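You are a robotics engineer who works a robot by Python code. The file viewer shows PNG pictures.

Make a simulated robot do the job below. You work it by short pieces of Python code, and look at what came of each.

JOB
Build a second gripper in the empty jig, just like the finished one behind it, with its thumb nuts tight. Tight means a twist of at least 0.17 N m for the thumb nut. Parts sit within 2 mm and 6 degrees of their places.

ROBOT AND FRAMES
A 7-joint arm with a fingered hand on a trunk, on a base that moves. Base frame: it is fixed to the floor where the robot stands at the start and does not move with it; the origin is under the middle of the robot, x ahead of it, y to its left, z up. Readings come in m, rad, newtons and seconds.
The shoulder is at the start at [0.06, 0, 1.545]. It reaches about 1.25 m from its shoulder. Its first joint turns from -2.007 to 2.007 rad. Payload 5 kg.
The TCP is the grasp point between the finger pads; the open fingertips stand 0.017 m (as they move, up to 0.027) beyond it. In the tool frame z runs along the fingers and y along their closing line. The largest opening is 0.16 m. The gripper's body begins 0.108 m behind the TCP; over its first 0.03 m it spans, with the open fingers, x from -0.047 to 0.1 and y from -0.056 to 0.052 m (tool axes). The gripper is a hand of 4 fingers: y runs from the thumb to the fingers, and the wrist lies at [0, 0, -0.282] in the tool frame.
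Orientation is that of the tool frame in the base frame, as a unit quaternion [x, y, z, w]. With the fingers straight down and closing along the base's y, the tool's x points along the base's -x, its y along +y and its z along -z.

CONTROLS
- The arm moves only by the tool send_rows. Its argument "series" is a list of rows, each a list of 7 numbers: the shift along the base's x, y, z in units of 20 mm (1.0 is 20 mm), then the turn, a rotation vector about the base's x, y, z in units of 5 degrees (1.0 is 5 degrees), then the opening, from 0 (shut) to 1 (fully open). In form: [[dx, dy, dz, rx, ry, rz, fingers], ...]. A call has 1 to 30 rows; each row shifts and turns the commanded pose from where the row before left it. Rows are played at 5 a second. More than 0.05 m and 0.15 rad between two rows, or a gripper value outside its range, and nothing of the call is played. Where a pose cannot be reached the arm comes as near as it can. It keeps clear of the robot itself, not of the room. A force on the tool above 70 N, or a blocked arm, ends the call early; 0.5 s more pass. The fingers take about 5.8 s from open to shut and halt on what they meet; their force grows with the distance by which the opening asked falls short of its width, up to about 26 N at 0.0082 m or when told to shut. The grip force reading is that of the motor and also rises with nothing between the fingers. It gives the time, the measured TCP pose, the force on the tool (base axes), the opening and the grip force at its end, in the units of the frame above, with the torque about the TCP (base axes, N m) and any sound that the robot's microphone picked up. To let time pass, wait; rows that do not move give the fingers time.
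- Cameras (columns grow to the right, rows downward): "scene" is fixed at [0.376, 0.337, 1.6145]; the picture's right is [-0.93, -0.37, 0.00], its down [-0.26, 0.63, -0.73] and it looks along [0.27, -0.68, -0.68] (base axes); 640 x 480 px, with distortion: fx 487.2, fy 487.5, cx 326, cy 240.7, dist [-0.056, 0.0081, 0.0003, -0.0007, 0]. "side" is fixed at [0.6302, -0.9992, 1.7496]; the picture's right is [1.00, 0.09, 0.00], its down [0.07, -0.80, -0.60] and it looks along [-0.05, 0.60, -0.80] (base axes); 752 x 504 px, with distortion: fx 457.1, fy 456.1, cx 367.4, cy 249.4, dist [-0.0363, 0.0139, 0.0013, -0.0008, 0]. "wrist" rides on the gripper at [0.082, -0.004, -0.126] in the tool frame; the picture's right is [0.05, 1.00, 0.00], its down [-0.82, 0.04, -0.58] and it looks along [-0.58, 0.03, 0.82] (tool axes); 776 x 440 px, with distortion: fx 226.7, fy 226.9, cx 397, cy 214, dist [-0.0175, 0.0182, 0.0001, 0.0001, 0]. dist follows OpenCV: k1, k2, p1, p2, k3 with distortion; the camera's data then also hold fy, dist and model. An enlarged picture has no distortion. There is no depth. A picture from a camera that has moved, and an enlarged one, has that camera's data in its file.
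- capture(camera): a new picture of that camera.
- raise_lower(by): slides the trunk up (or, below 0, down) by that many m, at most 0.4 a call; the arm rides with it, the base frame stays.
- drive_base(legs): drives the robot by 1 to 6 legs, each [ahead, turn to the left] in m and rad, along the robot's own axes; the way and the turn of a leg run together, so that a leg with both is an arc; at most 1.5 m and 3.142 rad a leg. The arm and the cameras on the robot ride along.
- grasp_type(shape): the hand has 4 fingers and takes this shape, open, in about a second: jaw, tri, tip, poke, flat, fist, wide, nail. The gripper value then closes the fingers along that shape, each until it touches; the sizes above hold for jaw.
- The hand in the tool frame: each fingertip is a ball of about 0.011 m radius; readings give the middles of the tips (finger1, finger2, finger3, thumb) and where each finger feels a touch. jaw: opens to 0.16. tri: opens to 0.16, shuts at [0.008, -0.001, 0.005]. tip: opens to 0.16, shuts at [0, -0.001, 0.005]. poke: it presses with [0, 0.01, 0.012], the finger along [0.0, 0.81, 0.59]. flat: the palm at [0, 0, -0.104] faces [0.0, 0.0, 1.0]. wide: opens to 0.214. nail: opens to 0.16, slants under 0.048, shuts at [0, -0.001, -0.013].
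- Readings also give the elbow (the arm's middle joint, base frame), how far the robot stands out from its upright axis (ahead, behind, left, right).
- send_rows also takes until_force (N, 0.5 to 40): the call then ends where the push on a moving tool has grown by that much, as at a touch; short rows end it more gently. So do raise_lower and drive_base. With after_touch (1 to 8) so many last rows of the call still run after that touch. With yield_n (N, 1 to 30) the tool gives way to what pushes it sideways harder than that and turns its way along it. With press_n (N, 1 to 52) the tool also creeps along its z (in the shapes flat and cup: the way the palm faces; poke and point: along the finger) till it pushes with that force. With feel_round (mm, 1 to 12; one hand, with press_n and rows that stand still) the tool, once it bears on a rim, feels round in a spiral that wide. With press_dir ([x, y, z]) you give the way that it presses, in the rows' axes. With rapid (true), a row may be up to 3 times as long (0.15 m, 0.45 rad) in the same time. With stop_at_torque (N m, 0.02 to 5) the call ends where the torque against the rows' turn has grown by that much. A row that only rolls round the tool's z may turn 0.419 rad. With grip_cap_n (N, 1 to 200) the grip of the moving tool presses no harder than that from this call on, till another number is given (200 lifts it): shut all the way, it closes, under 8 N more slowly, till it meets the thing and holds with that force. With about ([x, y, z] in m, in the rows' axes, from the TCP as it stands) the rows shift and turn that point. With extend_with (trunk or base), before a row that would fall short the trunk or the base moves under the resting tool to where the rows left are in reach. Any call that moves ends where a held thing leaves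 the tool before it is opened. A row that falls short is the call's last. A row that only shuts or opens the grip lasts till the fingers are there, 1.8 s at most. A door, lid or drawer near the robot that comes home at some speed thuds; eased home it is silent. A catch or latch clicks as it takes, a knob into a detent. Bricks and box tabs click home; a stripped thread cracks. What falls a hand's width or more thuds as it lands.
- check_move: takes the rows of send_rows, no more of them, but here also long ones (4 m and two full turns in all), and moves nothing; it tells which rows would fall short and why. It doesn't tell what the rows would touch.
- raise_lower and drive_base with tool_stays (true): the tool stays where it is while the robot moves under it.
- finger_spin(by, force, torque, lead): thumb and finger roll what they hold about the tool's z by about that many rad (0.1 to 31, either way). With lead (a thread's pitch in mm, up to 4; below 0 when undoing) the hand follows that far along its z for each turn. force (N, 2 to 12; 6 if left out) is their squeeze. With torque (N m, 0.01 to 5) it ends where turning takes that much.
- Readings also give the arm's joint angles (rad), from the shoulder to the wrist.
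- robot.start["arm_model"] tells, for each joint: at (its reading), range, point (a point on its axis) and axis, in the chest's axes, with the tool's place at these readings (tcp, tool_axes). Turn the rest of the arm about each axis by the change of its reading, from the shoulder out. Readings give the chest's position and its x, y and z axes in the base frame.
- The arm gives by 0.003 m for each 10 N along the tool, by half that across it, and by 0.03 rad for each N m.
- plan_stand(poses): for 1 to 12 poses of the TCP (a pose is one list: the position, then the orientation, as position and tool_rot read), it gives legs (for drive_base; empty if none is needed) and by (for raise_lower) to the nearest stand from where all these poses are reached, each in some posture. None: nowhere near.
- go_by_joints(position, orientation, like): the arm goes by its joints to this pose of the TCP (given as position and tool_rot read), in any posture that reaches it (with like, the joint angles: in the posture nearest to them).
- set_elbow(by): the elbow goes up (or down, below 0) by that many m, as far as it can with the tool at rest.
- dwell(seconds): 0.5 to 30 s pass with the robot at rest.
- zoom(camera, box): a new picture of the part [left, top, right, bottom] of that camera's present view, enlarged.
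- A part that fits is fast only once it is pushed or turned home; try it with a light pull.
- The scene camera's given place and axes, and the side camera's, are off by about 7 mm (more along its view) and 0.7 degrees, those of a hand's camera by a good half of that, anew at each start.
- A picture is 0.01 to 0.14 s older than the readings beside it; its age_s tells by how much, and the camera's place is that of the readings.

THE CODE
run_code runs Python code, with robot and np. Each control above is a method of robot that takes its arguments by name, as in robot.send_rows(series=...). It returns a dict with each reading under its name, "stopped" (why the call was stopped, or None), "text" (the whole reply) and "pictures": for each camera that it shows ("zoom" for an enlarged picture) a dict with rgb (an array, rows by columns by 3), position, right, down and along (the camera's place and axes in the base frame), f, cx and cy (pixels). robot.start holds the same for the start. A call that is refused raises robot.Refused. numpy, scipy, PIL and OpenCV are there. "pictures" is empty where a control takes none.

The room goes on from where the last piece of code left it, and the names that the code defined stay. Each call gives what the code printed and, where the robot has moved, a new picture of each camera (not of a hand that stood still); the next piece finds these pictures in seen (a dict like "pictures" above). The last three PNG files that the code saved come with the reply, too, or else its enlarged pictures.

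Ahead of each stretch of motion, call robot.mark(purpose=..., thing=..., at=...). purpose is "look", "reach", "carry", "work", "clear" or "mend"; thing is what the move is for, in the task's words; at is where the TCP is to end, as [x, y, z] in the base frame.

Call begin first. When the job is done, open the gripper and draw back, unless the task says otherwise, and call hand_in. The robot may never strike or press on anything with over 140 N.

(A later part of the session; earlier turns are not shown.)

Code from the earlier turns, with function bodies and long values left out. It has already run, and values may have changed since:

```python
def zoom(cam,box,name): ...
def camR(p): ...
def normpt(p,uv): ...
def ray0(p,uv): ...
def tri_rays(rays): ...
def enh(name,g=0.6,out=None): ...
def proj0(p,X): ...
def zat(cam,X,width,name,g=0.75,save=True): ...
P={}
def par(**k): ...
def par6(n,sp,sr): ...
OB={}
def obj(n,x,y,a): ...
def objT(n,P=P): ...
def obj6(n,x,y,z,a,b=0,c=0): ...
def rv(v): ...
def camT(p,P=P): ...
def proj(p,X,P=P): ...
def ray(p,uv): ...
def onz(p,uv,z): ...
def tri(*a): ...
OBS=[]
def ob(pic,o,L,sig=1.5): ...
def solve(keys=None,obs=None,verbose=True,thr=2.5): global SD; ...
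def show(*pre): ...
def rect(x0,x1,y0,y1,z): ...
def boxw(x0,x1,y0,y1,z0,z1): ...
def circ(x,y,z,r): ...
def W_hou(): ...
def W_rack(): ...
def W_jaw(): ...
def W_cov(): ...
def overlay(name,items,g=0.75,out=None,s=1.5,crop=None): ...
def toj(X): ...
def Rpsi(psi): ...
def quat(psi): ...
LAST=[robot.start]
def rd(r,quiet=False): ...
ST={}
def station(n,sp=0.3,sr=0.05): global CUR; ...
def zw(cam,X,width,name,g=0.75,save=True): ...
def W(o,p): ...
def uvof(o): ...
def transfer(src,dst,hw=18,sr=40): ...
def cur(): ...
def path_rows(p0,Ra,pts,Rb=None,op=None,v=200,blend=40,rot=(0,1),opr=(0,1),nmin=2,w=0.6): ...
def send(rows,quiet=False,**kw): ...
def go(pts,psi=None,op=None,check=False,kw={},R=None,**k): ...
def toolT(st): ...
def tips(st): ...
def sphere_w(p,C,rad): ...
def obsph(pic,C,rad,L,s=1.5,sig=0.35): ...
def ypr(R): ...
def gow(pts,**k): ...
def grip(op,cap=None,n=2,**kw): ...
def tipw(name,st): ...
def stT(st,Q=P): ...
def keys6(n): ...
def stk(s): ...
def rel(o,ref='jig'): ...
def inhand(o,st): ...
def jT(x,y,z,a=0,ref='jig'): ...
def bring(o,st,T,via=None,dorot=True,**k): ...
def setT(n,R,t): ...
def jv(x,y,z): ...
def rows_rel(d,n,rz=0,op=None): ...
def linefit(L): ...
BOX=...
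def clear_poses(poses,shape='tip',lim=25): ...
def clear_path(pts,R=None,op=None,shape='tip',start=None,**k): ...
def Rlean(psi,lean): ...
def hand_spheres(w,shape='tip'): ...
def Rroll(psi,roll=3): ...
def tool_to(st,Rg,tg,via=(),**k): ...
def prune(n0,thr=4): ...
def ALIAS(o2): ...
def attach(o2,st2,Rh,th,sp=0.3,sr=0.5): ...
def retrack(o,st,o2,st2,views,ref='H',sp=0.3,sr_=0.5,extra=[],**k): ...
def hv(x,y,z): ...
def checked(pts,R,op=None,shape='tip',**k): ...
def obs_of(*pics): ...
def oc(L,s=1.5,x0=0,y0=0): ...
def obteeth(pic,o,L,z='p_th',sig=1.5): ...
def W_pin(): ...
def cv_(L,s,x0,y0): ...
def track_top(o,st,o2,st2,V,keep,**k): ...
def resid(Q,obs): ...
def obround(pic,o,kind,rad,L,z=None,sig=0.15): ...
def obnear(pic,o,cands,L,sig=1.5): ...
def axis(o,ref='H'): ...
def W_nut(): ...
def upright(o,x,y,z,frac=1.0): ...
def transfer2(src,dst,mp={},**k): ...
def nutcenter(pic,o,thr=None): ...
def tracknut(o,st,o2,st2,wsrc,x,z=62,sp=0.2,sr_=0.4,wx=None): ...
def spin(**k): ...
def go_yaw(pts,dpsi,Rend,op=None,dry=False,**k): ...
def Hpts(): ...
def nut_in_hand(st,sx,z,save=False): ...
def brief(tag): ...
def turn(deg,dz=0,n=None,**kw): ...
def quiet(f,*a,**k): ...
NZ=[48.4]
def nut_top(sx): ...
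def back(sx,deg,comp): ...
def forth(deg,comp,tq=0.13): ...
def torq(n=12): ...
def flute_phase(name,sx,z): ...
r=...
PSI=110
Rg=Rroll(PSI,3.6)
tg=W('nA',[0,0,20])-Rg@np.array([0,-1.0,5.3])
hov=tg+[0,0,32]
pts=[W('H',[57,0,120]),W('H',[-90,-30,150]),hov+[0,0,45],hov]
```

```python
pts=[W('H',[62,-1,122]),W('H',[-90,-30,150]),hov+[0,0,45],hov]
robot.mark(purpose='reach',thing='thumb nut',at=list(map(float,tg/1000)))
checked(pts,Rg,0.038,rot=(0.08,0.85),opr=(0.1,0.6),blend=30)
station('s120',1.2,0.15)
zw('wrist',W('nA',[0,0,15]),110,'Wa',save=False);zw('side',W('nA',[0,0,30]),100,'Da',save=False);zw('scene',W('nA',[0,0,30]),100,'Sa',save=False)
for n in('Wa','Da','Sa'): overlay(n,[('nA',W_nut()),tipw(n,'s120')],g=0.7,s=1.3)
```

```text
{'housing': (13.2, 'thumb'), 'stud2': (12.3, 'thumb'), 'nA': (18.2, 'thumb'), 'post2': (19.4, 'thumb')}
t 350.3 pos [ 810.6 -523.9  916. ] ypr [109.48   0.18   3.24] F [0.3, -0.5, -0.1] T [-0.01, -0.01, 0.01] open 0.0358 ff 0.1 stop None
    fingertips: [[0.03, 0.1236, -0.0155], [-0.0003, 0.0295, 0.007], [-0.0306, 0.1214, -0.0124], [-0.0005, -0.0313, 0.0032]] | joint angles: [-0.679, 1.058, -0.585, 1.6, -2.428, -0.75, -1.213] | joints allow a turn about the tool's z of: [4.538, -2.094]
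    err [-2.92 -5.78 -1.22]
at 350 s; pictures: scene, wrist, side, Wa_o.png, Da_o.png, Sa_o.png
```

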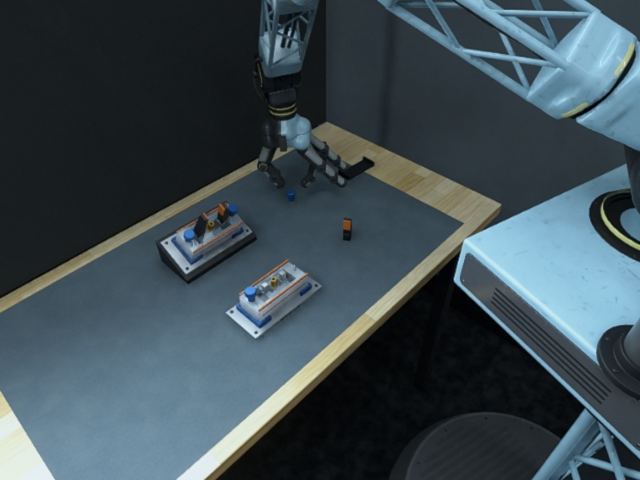

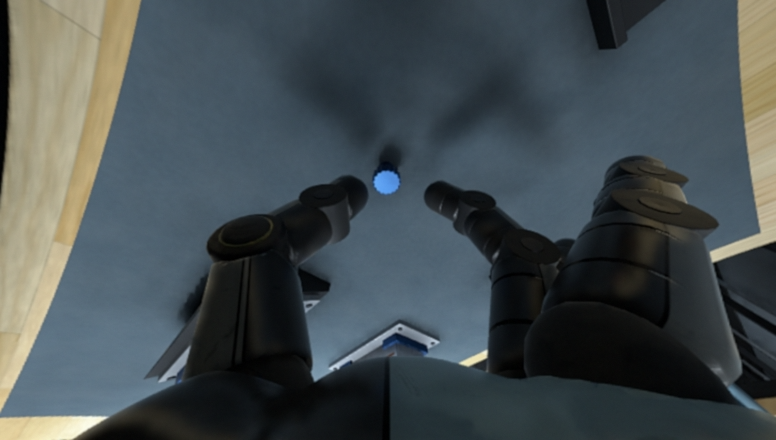

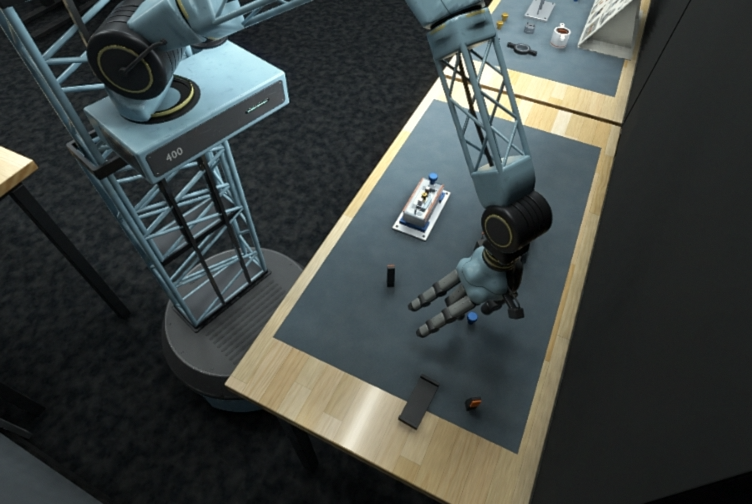

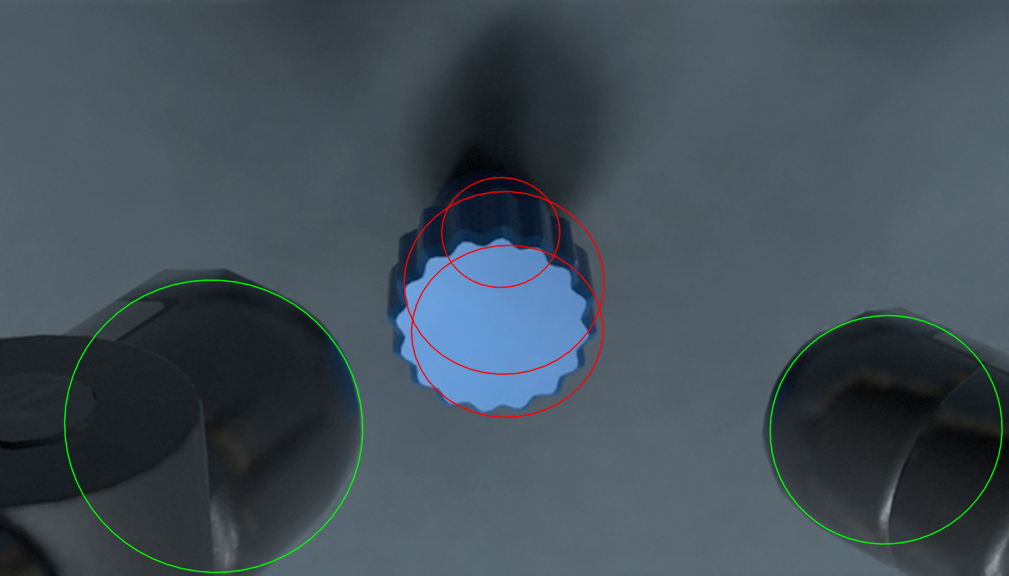

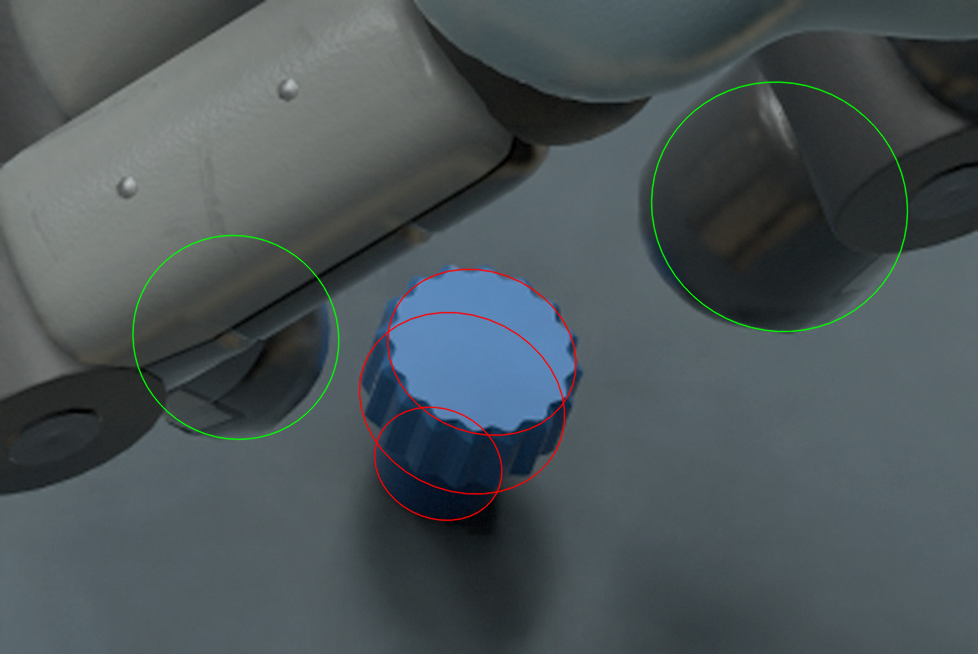

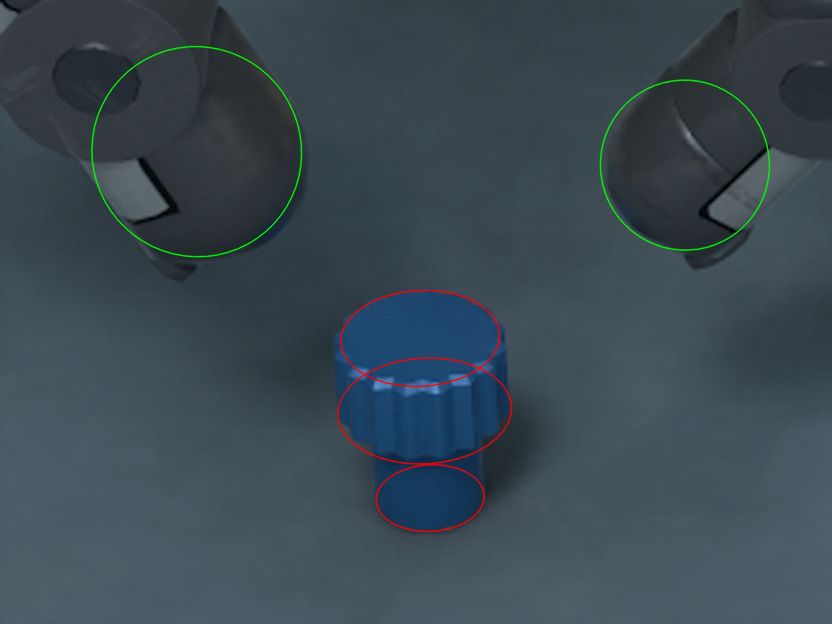

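```python
n=len(OBS)
c,a=nutcenter('Wa','nA');ob('Wa','nA',[('0,0,n_h',c)],1.0)
f=lambda L:[((x+0.5)/1.3-0.5,(y+0.5)/1.3-0.5) for x,y in L]
print(stk('s120'))
```

```text
Wa centre [378.1 250.1] pred [390.  256.5] area ratio 0.99
['s120_0', 's120_1', 's120_2', 's120_3', 's120_4', 's120_5']
at 350 s; pictures: none, as the robot has not moved
```

```python
T=np.array(ST['s120']['fingertips'])*1000
obsph('Da',T[3],'t_rt',[(640,190),(652,258),(700,310),(660,135)],s=1.3);obsph('Da',T[1],'t_rf',[(328,335),(312,395)],s=1.3)
obsph('Sa',T[3],'t_rt',[(307,170),(285,228),(240,259)],s=1.3);obsph('Sa',T[1],'t_rf',[(607,175),(625,222)],s=1.3)
solve(stk('s120'),OBS[n:]);print([round(P[k],2) for k in stk('s120')],inhand('nA','s120')[1])
tool_to('s120',Rg,tg,via=[(0,0,20)],op=0.033,v=60,blend=8,kw=dict(quiet=True))
station('s121',1.2,0.15)
for i in range(6): P[f's121_{i}']=P[f's120_{i}']
zw('wrist',W('nA',[0,0,15]),110,'Wb',save=False);zw('side',W('nA',[0,0,20]),100,'Db',save=False);zw('scene',W('nA',[0,0,20]),100,'Sb',save=False)
n=len(OBS);c,a=nutcenter('Wb','nA');ob('Wb','nA',[('0,0,n_h',c)],1.0);solve(stk('s121'),OBS[n:]);print((W('nA',[0,0,20])-stT('s121')[1])@stT('s121')[0])
for k in('Wb','Db','Sb'): overlay(k,[('nA',W_nut()),tipw(k,'s121')],g=0.7,s=1.3)
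```

```text
rms 0.8397881342357061
  out Wa nA 0,0,n_h [2.783  0.8908]
[0.6, 0.34, 0.72, -0.08, 0.17, 0.05] [-3.3421 -8.5891 55.307 ]
    err [-0.57  0.52  1.19]
Wb centre [393.9 248.4] pred [391.  260.4] area ratio 0.99
rms 0.10628767287013285
[-1.0347 -2.2124  6.8939]
at 352 s; pictures: scene, wrist, side, Wb_o.png, Db_o.png, Sb_o.png
```

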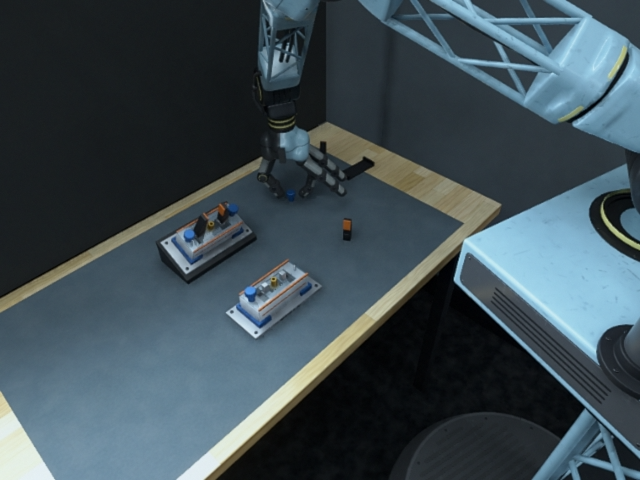

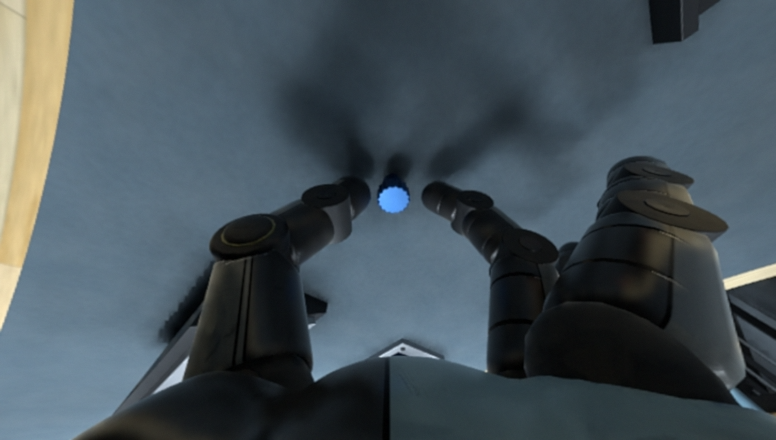

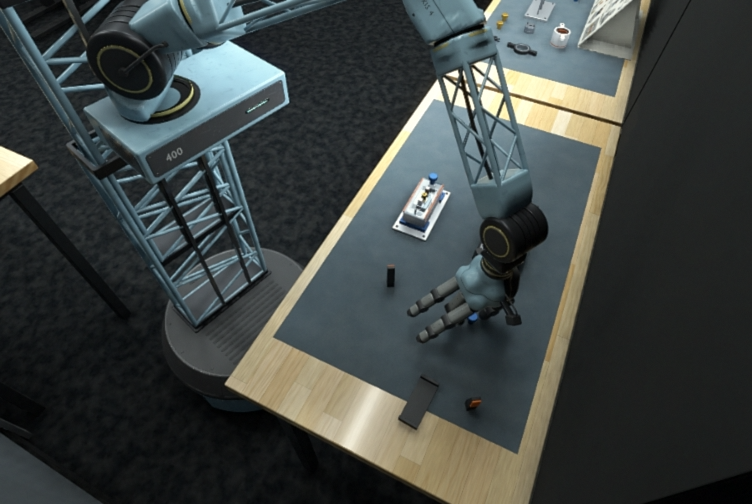

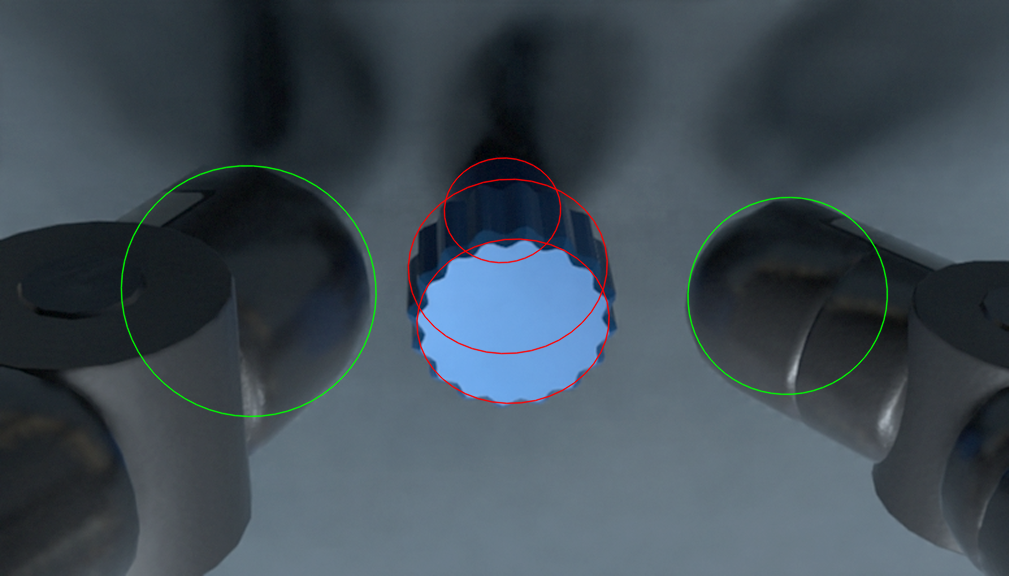

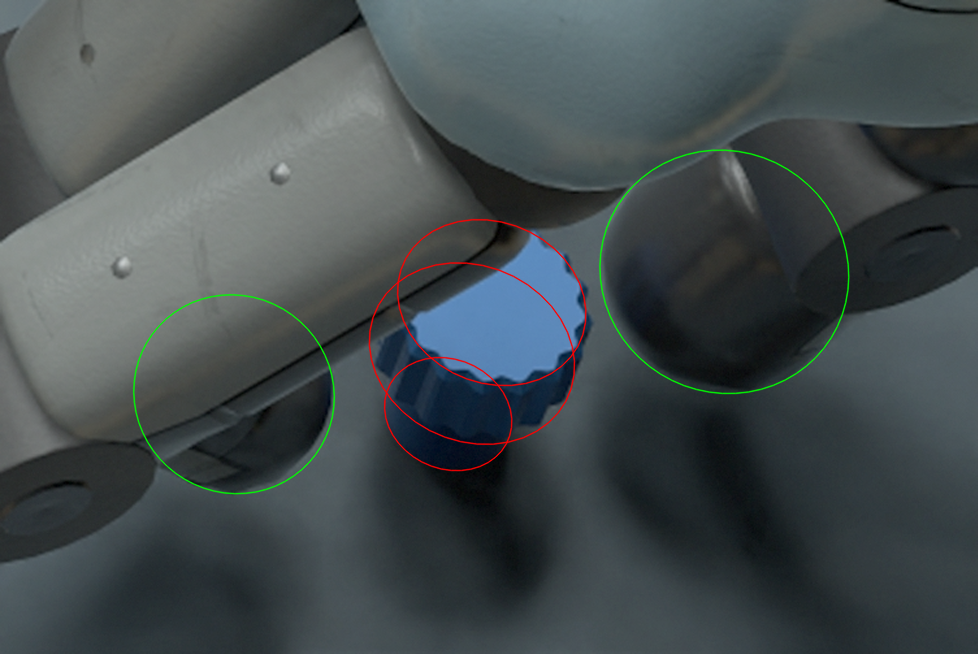

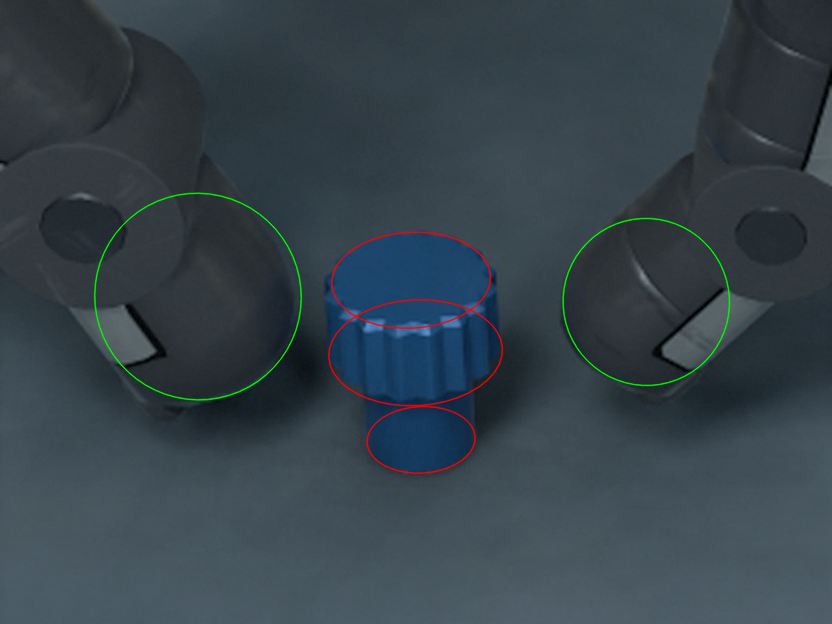

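```python
d=stT('s121')[0]@np.array([-0.8,-1.7,1.5])
send([[*map(float,d/40),0,0,0,0.029/0.16],[*map(float,d/40),0,0,0,0.026/0.16],[0,0,0,0,0,0,0.012/0.16],[0,0,0,0,0,0,0.012/0.16]],grip_cap_n=8)
station('s122',1.2,0.15)
for i in range(6): P[f's122_{i}']=P[f's121_{i}']
zw('wrist',W('nA',[0,0,15]),110,'Wc',save=False);zw('side',W('nA',[0,0,20]),100,'Dc',save=False);zw('scene',W('nA',[0,0,20]),100,'Sc',save=False)
for k in('Wc','Dc','Sc'): overlay(k,[('nA',W_nut()),tipw(k,'s122')],g=0.7,s=1.3)
```

```text
t 354.0 pos [ 814.8 -518.3  884.7] ypr [110.05   0.11   3.56] F [0.9, -0.3, 0.5] T [-0.01, 0.0, 0.01] open 0.0188 ff 8.4 stop None
    mean force: [-0.06, 0.12, 0.03] | fingertips: [[0.0296, 0.105, 0.0002], [0.0008, 0.0174, 0.0063], [-0.0302, 0.1066, -0.0012], [0.0, -0.0224, 0.0041]] | touch: [-, [-0.0002, 0.0102, 0.0053], -, [0.0007, -0.012, 0.0038]] | joint angles: [-0.67, 1.108, -0.562, 1.571, -2.41, -0.73, -1.22] | joints allow a turn about the tool's z of: [4.538, -2.094]
at 354 s; pictures: scene, wrist, side, Wc_o.png, Dc_o.png, Sc_o.png
```

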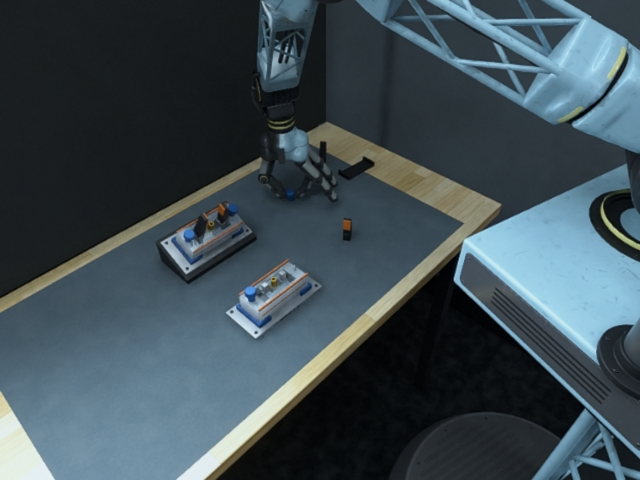

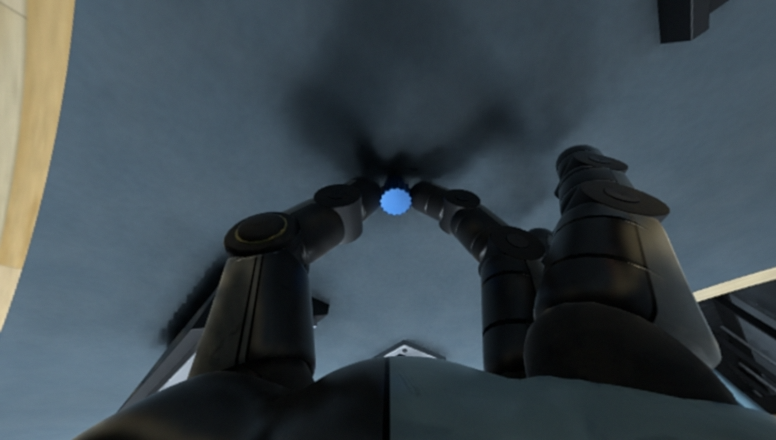

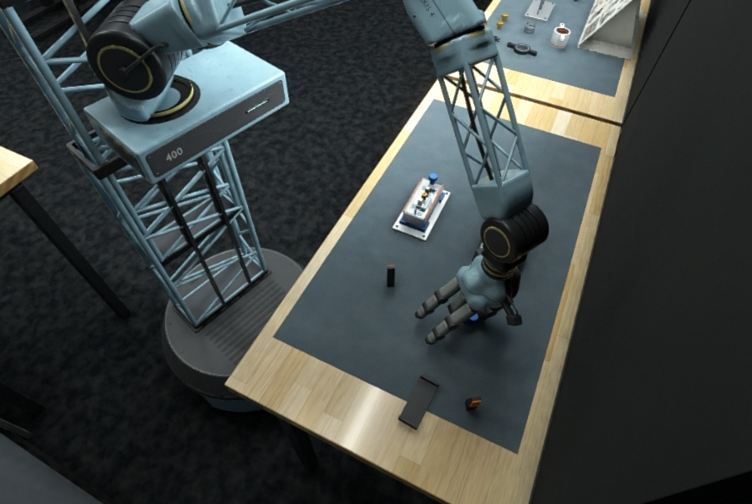

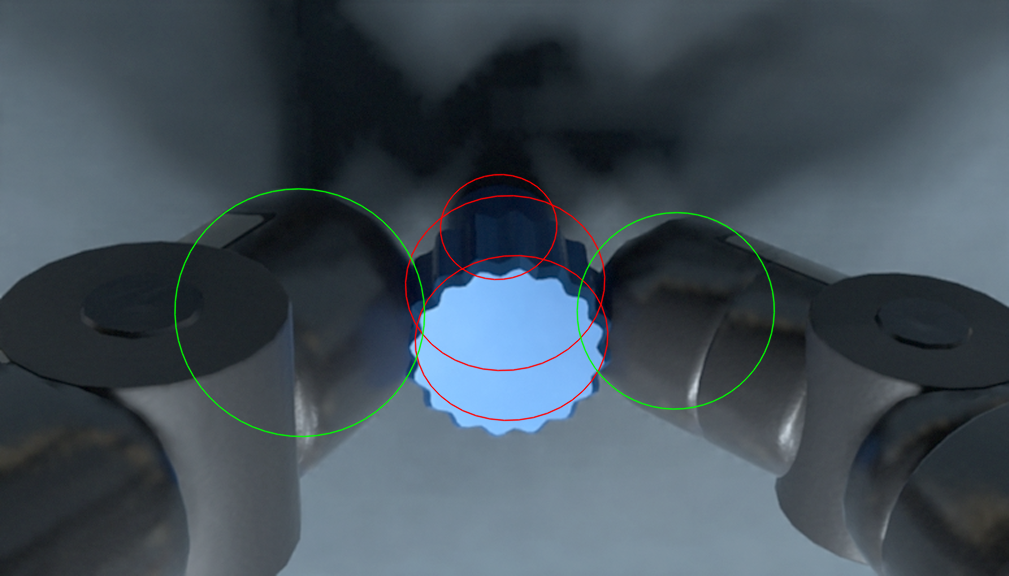

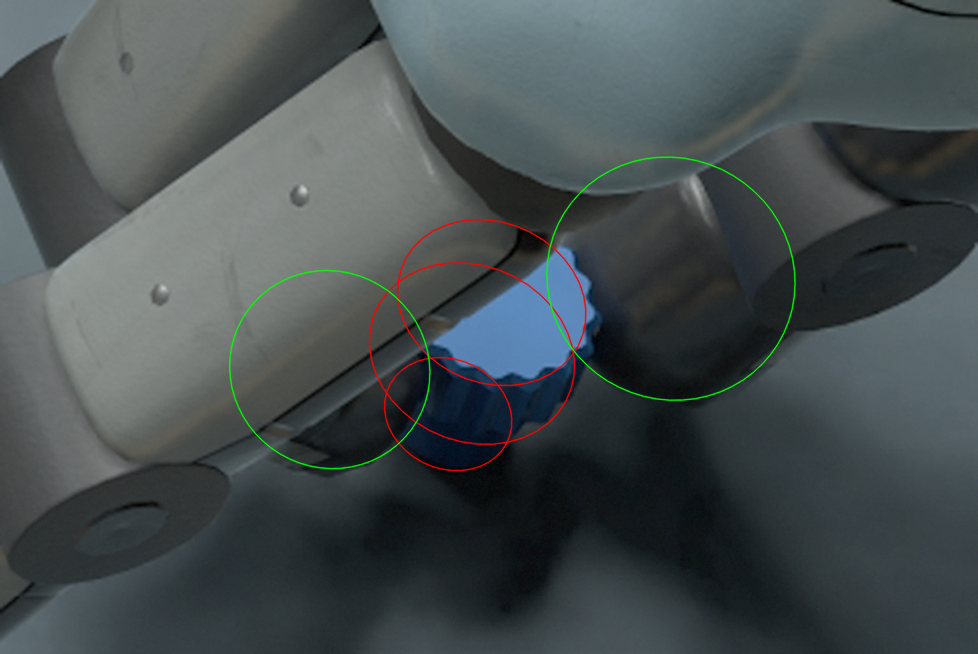

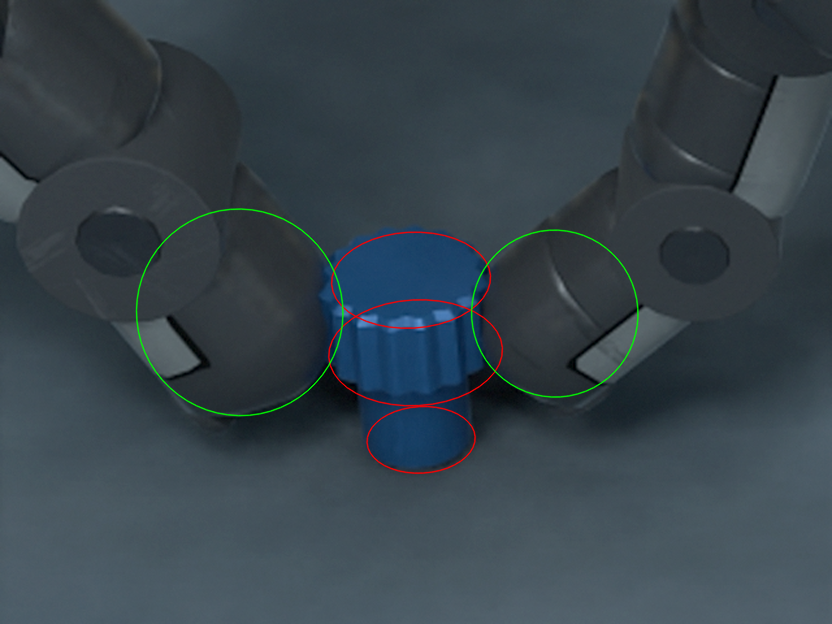

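```python
zw('side',W('H',[-45,0,40]),100,'Dh',save=False);zw('scene',W('H',[-45,0,40]),80,'Sh',save=False);zw('scene',W('H',[50,0,35]),110,'Sh2',save=False)
for k in('Dh','Sh','Sh2'): overlay(k,[('H',W_hou()),('R1',W_rack()),('R2',W_rack()),(jT(56,0,45.4,0,'H'),W_nut())],g=0.9,s=1.5)
NZ[0]=45.4;print(nut_top(56))
```

```text
(array([55.09, -0.14, 45.38]), 2)
at 354 s; pictures: Dh_o.png, Sh_o.png, Sh2_o.png
```

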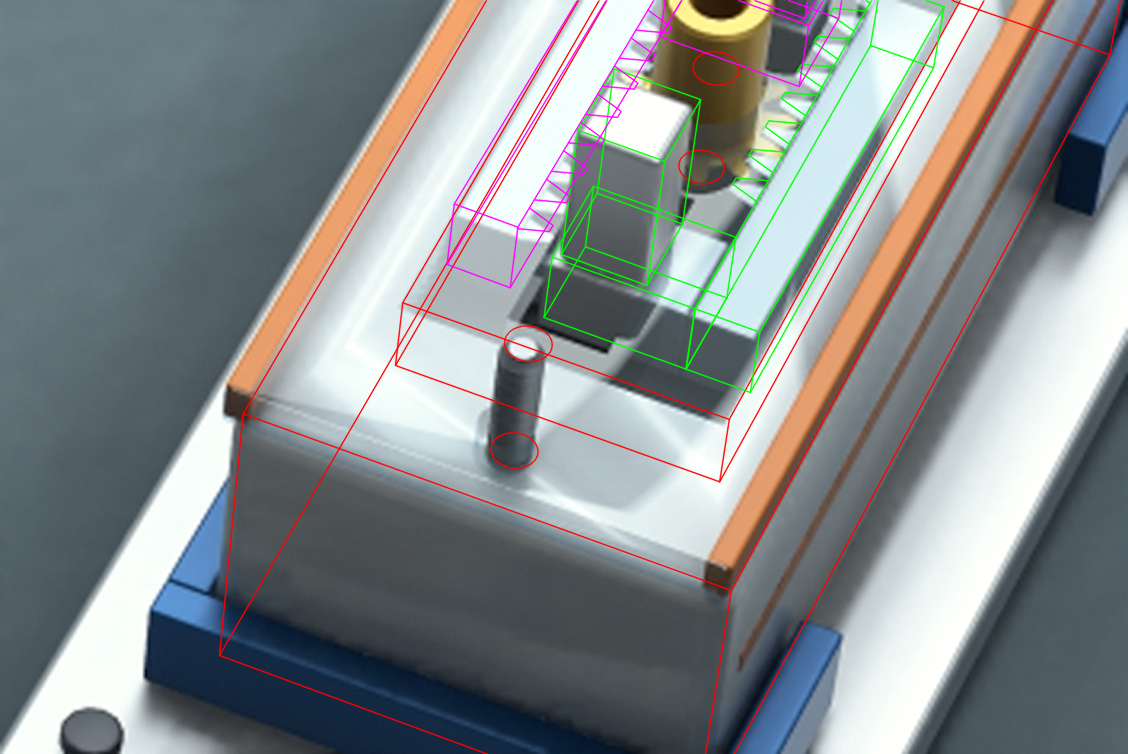

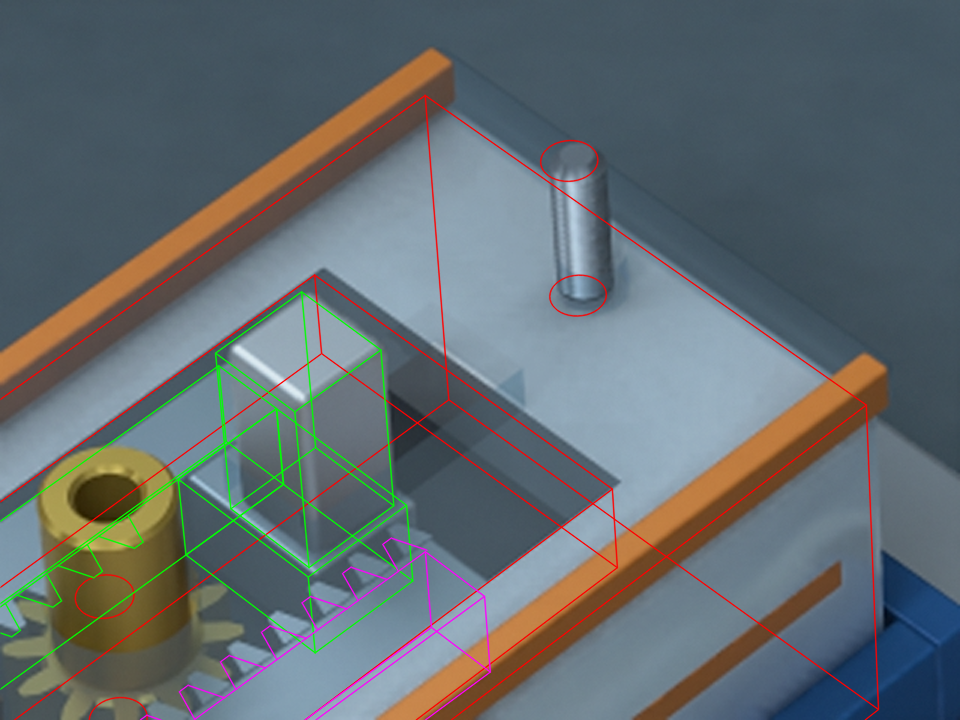

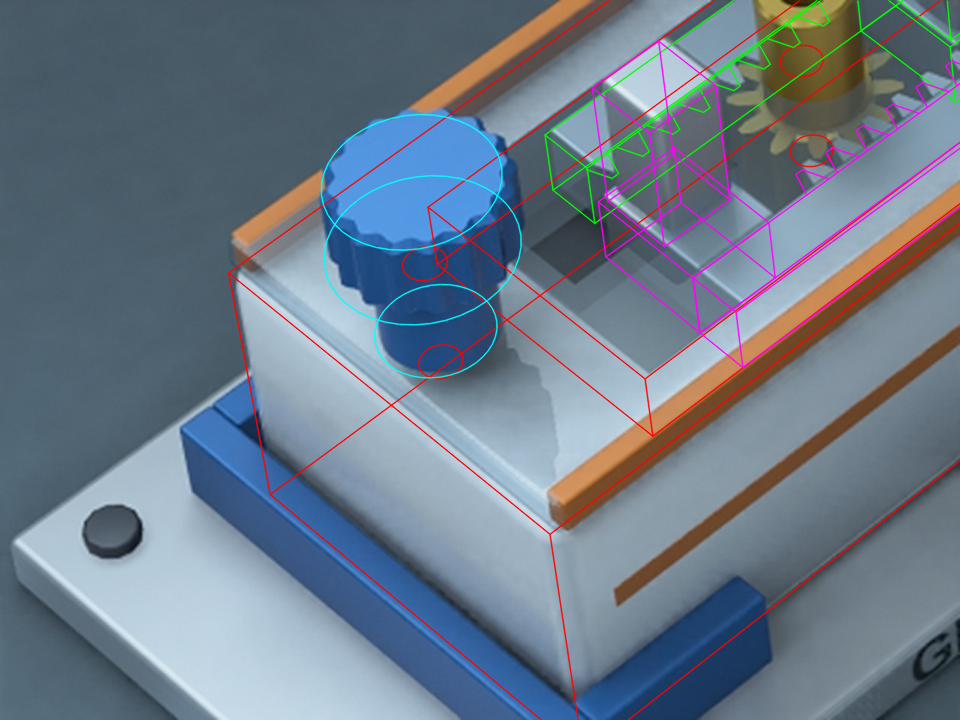

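```python
u=lambda x,y,s=1.5:((x+0.5)/s-0.5,(y+0.5)/s-0.5)
X,e=tri(('Dh',u(522.5,348)),('Sh',u(577,156)));RH,tH=objT('H');a=(X-tH)@RH;print('stud top',a,e)
b=np.array([55.09,-0.14]);mid=(a[:2]+b)/2;da=np.degrees(np.arctan2(b[1]-a[1],b[0]-a[0]));print(mid,da,OB['H'],OB['R1'],[ (k,round(P[k],2)) for k in P if k.startswith(('H_','R1_','R2_'))])
```

```text
stud top [-56.8707   0.2102  57.0444] [np.float64(0.04761464443044719), np.float64(0.04761464443026941)]
[-0.8903  0.0351] -0.17923194361353834 free free [('H_x', 704.77), ('H_y', -206.94), ('H_z', 867.86), ('H_a', 68.82), ('H_b', 0.0), ('H_c', 0.0), ('R1_x', 695.44), ('R1_y', -227.61), ('R1_z', 897.92), ('R1_a', 68.34), ('R1_b', 0.0), ('R1_c', 0.0), ('R2_x', 712.21), ('R2_y', -186.36), ('R2_z', 897.75), ('R2_a', -111.97), ('R2_b', 0.0), ('R2_c', 0.0)]
at 354 s; pictures: none, as the robot has not moved
```

```python
def moveH(dx,dy,da):
    RH,tH=objT('H');L={o:(RH.T@objT(o)[0],(objT(o)[1]-tH)@RH) for o in('R1','R2')}
    setT('H',*jT(dx,dy,0,da,'H'));RH,tH=objT('H')
    for o,(R,t) in L.items(): setT(o,RH@R,tH+RH@t)
moveH(-0.89,0.04,-0.18);print(rel('H','jig'))
Rh,th=inhand('nA','s122');ks=attach('q122','s122',Rh,th,1.0,0.5);n=len(OBS)
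c,a=nutcenter('Wc','nA');ob('Wc','q122',[('0,0,n_h',c)],1.0);solve(ks,OBS[n:]);Rh,th=inhand('q122','s122');print(th,th+Rh@[0,0,20],Rh[:,2])
del BOX['nA']
Rg=Rroll(117,3.6);tg=W('H',[-56,0,63])-Rg@th
robot.mark(purpose='carry',thing='thumb nut',at=list(map(float,(tg-[0,0,14])/1000)))
p=cur()[0];checked([p+[0,0,110],tg+[0,0,35],tg],Rg,rot=(0.1,0.85),blend=45,v=170)
station('s123',1.2,0.15)
ks=attach('q123','s123',Rh,th,0.5,2.0)+stk('s123');n=len(OBS)
zw('wrist',W('H',[-40,0,60]),200,'Ws123',save=False);zw('side',W('H',[-56,0,66]),100,'Ds123',save=False);zw('scene',W('H',[-56,0,66]),80,'Ss123',save=False)
for k in('Ws123','Ds123','Ss123'): overlay(k,[('H',W_hou()),('q123',W_nut()),tipw(k,'s123')],g=0.7,s=1.5)
```

```text
(array([-0.43,  0.57,  8.  ]), array([0.01, 0.  , 0.  ]))
Wc centre [389.6 270.9] pred [393.2 262. ] area ratio 0.99
rms 0.11364062822850289
[-0.9474 -2.0165 24.6868] [-0.925  -0.8236  4.7225] [ 0.0011  0.0596 -0.9982]
{'table': (6.7, 'thumb'), 'stud1': (15.8, 'thumb'), 'post1': (15.7, 'thumb')}
t 357.6 pos [ 683.5 -259.8  955.7] ypr [116.74  -0.39   3.74] F [0.3, 0.2, -0.5] T [0.03, 0.03, 0.03] open 0.0188 ff 7.8 stop None
    fingertips: [[0.0295, 0.0942, 0.0041], [0.0008, 0.0174, 0.0063], [-0.03, 0.0972, 0.0041], [0.0, -0.0224, 0.0041]] | touch: [-, [0.0001, 0.0099, 0.0056], -, [-0.0004, -0.0107, 0.003]] | joint angles: [-1.105, 0.791, -0.541, 2.098, -2.379, -0.522, -1.129] | joints allow a turn about the tool's z of: [4.538, -2.269]
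    err [-0.53  1.16  0.07]
at 358 s; pictures: scene, wrist, side, Ws123_o.png, Ds123_o.png, Ss123_o.png
```

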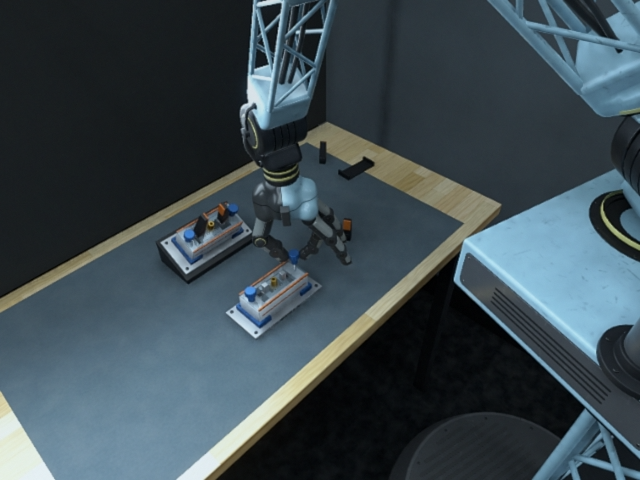

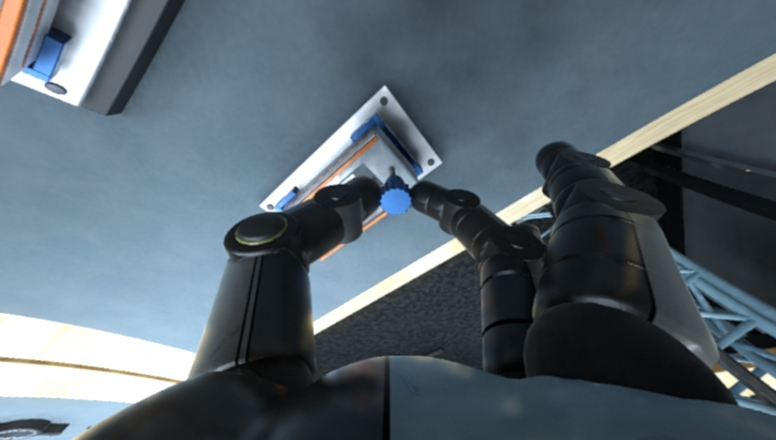

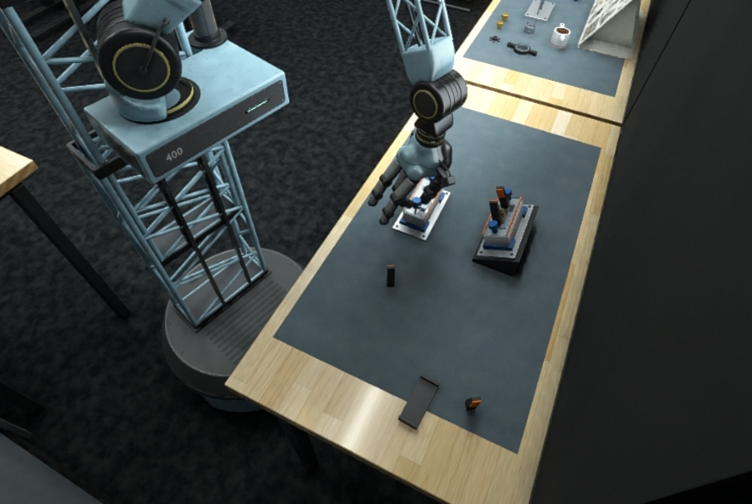

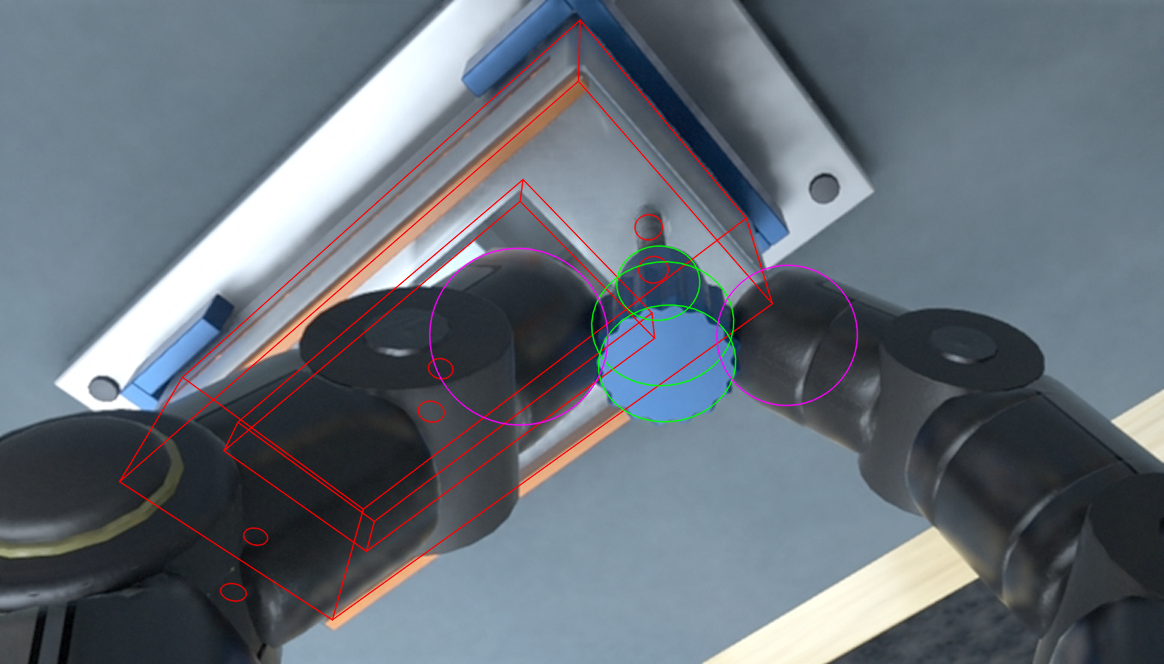

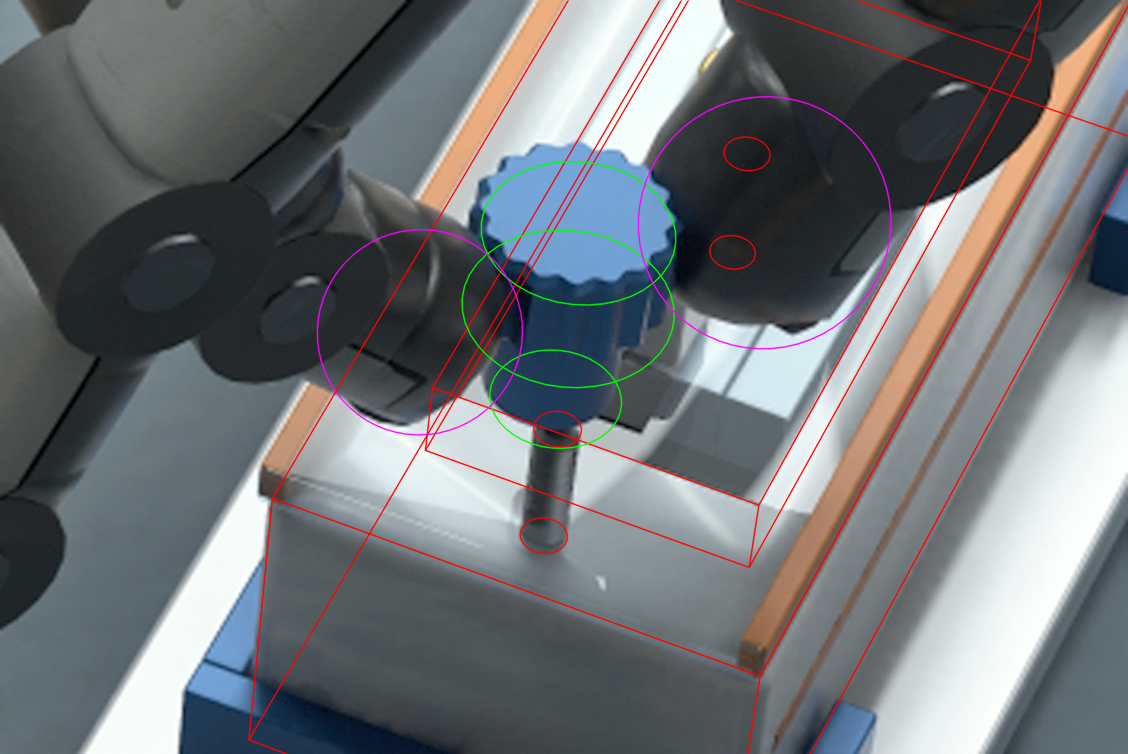

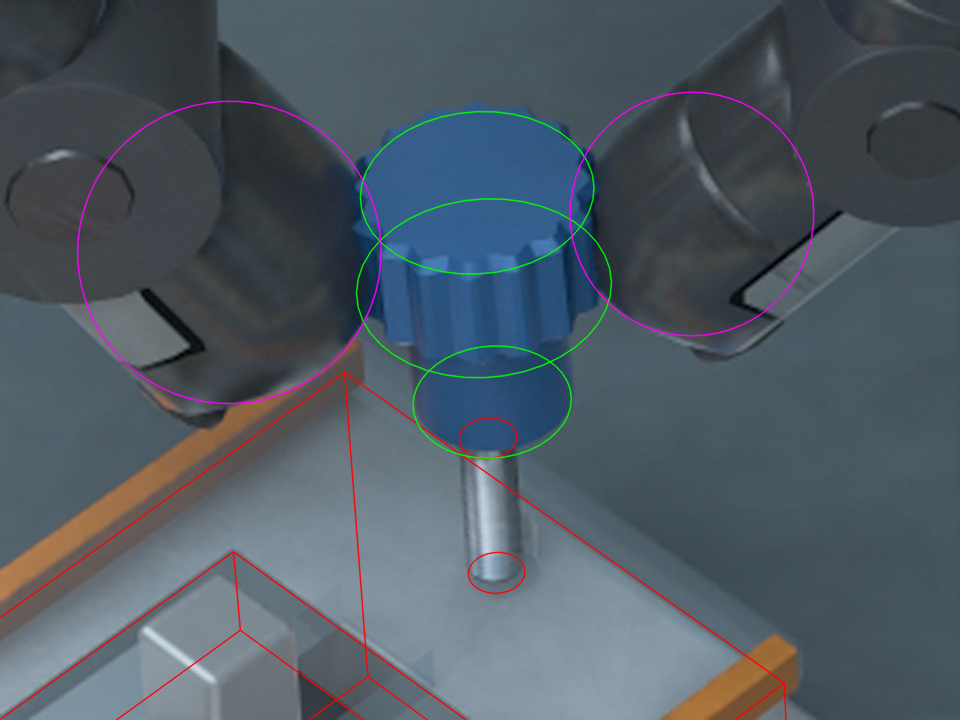

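```python
for k in('Ws123','Ds123','Ss123'):
    for thr in(None,25,16,10,7):
        c,a=quiet(nutcenter,k,'q123',thr)
        if 0.93<a<1.07: ob(k,'q123',[('0,0,n_h',c)],1.0);print(k,c,a,thr);break
obround('Ds123','q123','cyl','n_rs',[u(483.5,368),u(613,385),u(617,355)])
obround('Ds123','q123','circ','n_rb',[u(547,429),u(510,419),u(590,421)],z='0')
obround('Ss123','q123','cyl','n_rs',[u(411,360),u(413,395),u(571,345),u(573.5,385)])
obround('Ss123','q123','circ','n_rb',[u(490,452),u(440,440),u(545,433)],z='0')
solve(ks,OBS[n:]);print(axis('q123'),[round(P[k],2) for k in ks],[round(SD[k],2) for k in ks])
overlay('Ds123',[('q123',W_nut()),('H',W_hou())],0.55,s=2.5,crop=(230,80,530,400));overlay('Ss123',[('q123',W_nut()),('H',W_hou())],0.55,s=2.5,crop=(170,60,470,400));overlay('Ws123',[('q123',W_nut()),('H',W_hou())],0.55,s=3,crop=(300,0,600,300))
```

```text
Ws123 [444.0553 244.0947] 1.018138910771912 None
Ds123 [384.8024 141.4013] 0.9576087815402461 None
Ss123 [314.4623 129.4319] 1.0421504882666446 16
rms 1.0281795216152156
  out Ss123 q123 0,0,n_h [ 0.0181 -2.5467]
  out Ds123 q123 cyl n_rs [-0.3984  0.    ]
  out Ss123 q123 circ n_rb [-0.4617  0.    ]
(array([-55.87,   1.61,  63.36]), array([ 2.12, -0.76])) [-0.06, 0.09, -0.15, -1.78, 1.03, 0.02, -0.26, 1.82, -0.48, -0.05, -0.0, 0.01] [np.float64(0.3), np.float64(0.2), np.float64(0.41), np.float64(0.35), np.float64(0.59), np.float64(1.99), np.float64(0.43), np.float64(0.46), np.float64(0.48), np.float64(0.15), np.float64(0.14), np.float64(0.15)]
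at 358 s; pictures: Ds123_o.png, Ss123_o.png, Ws123_o.png
```

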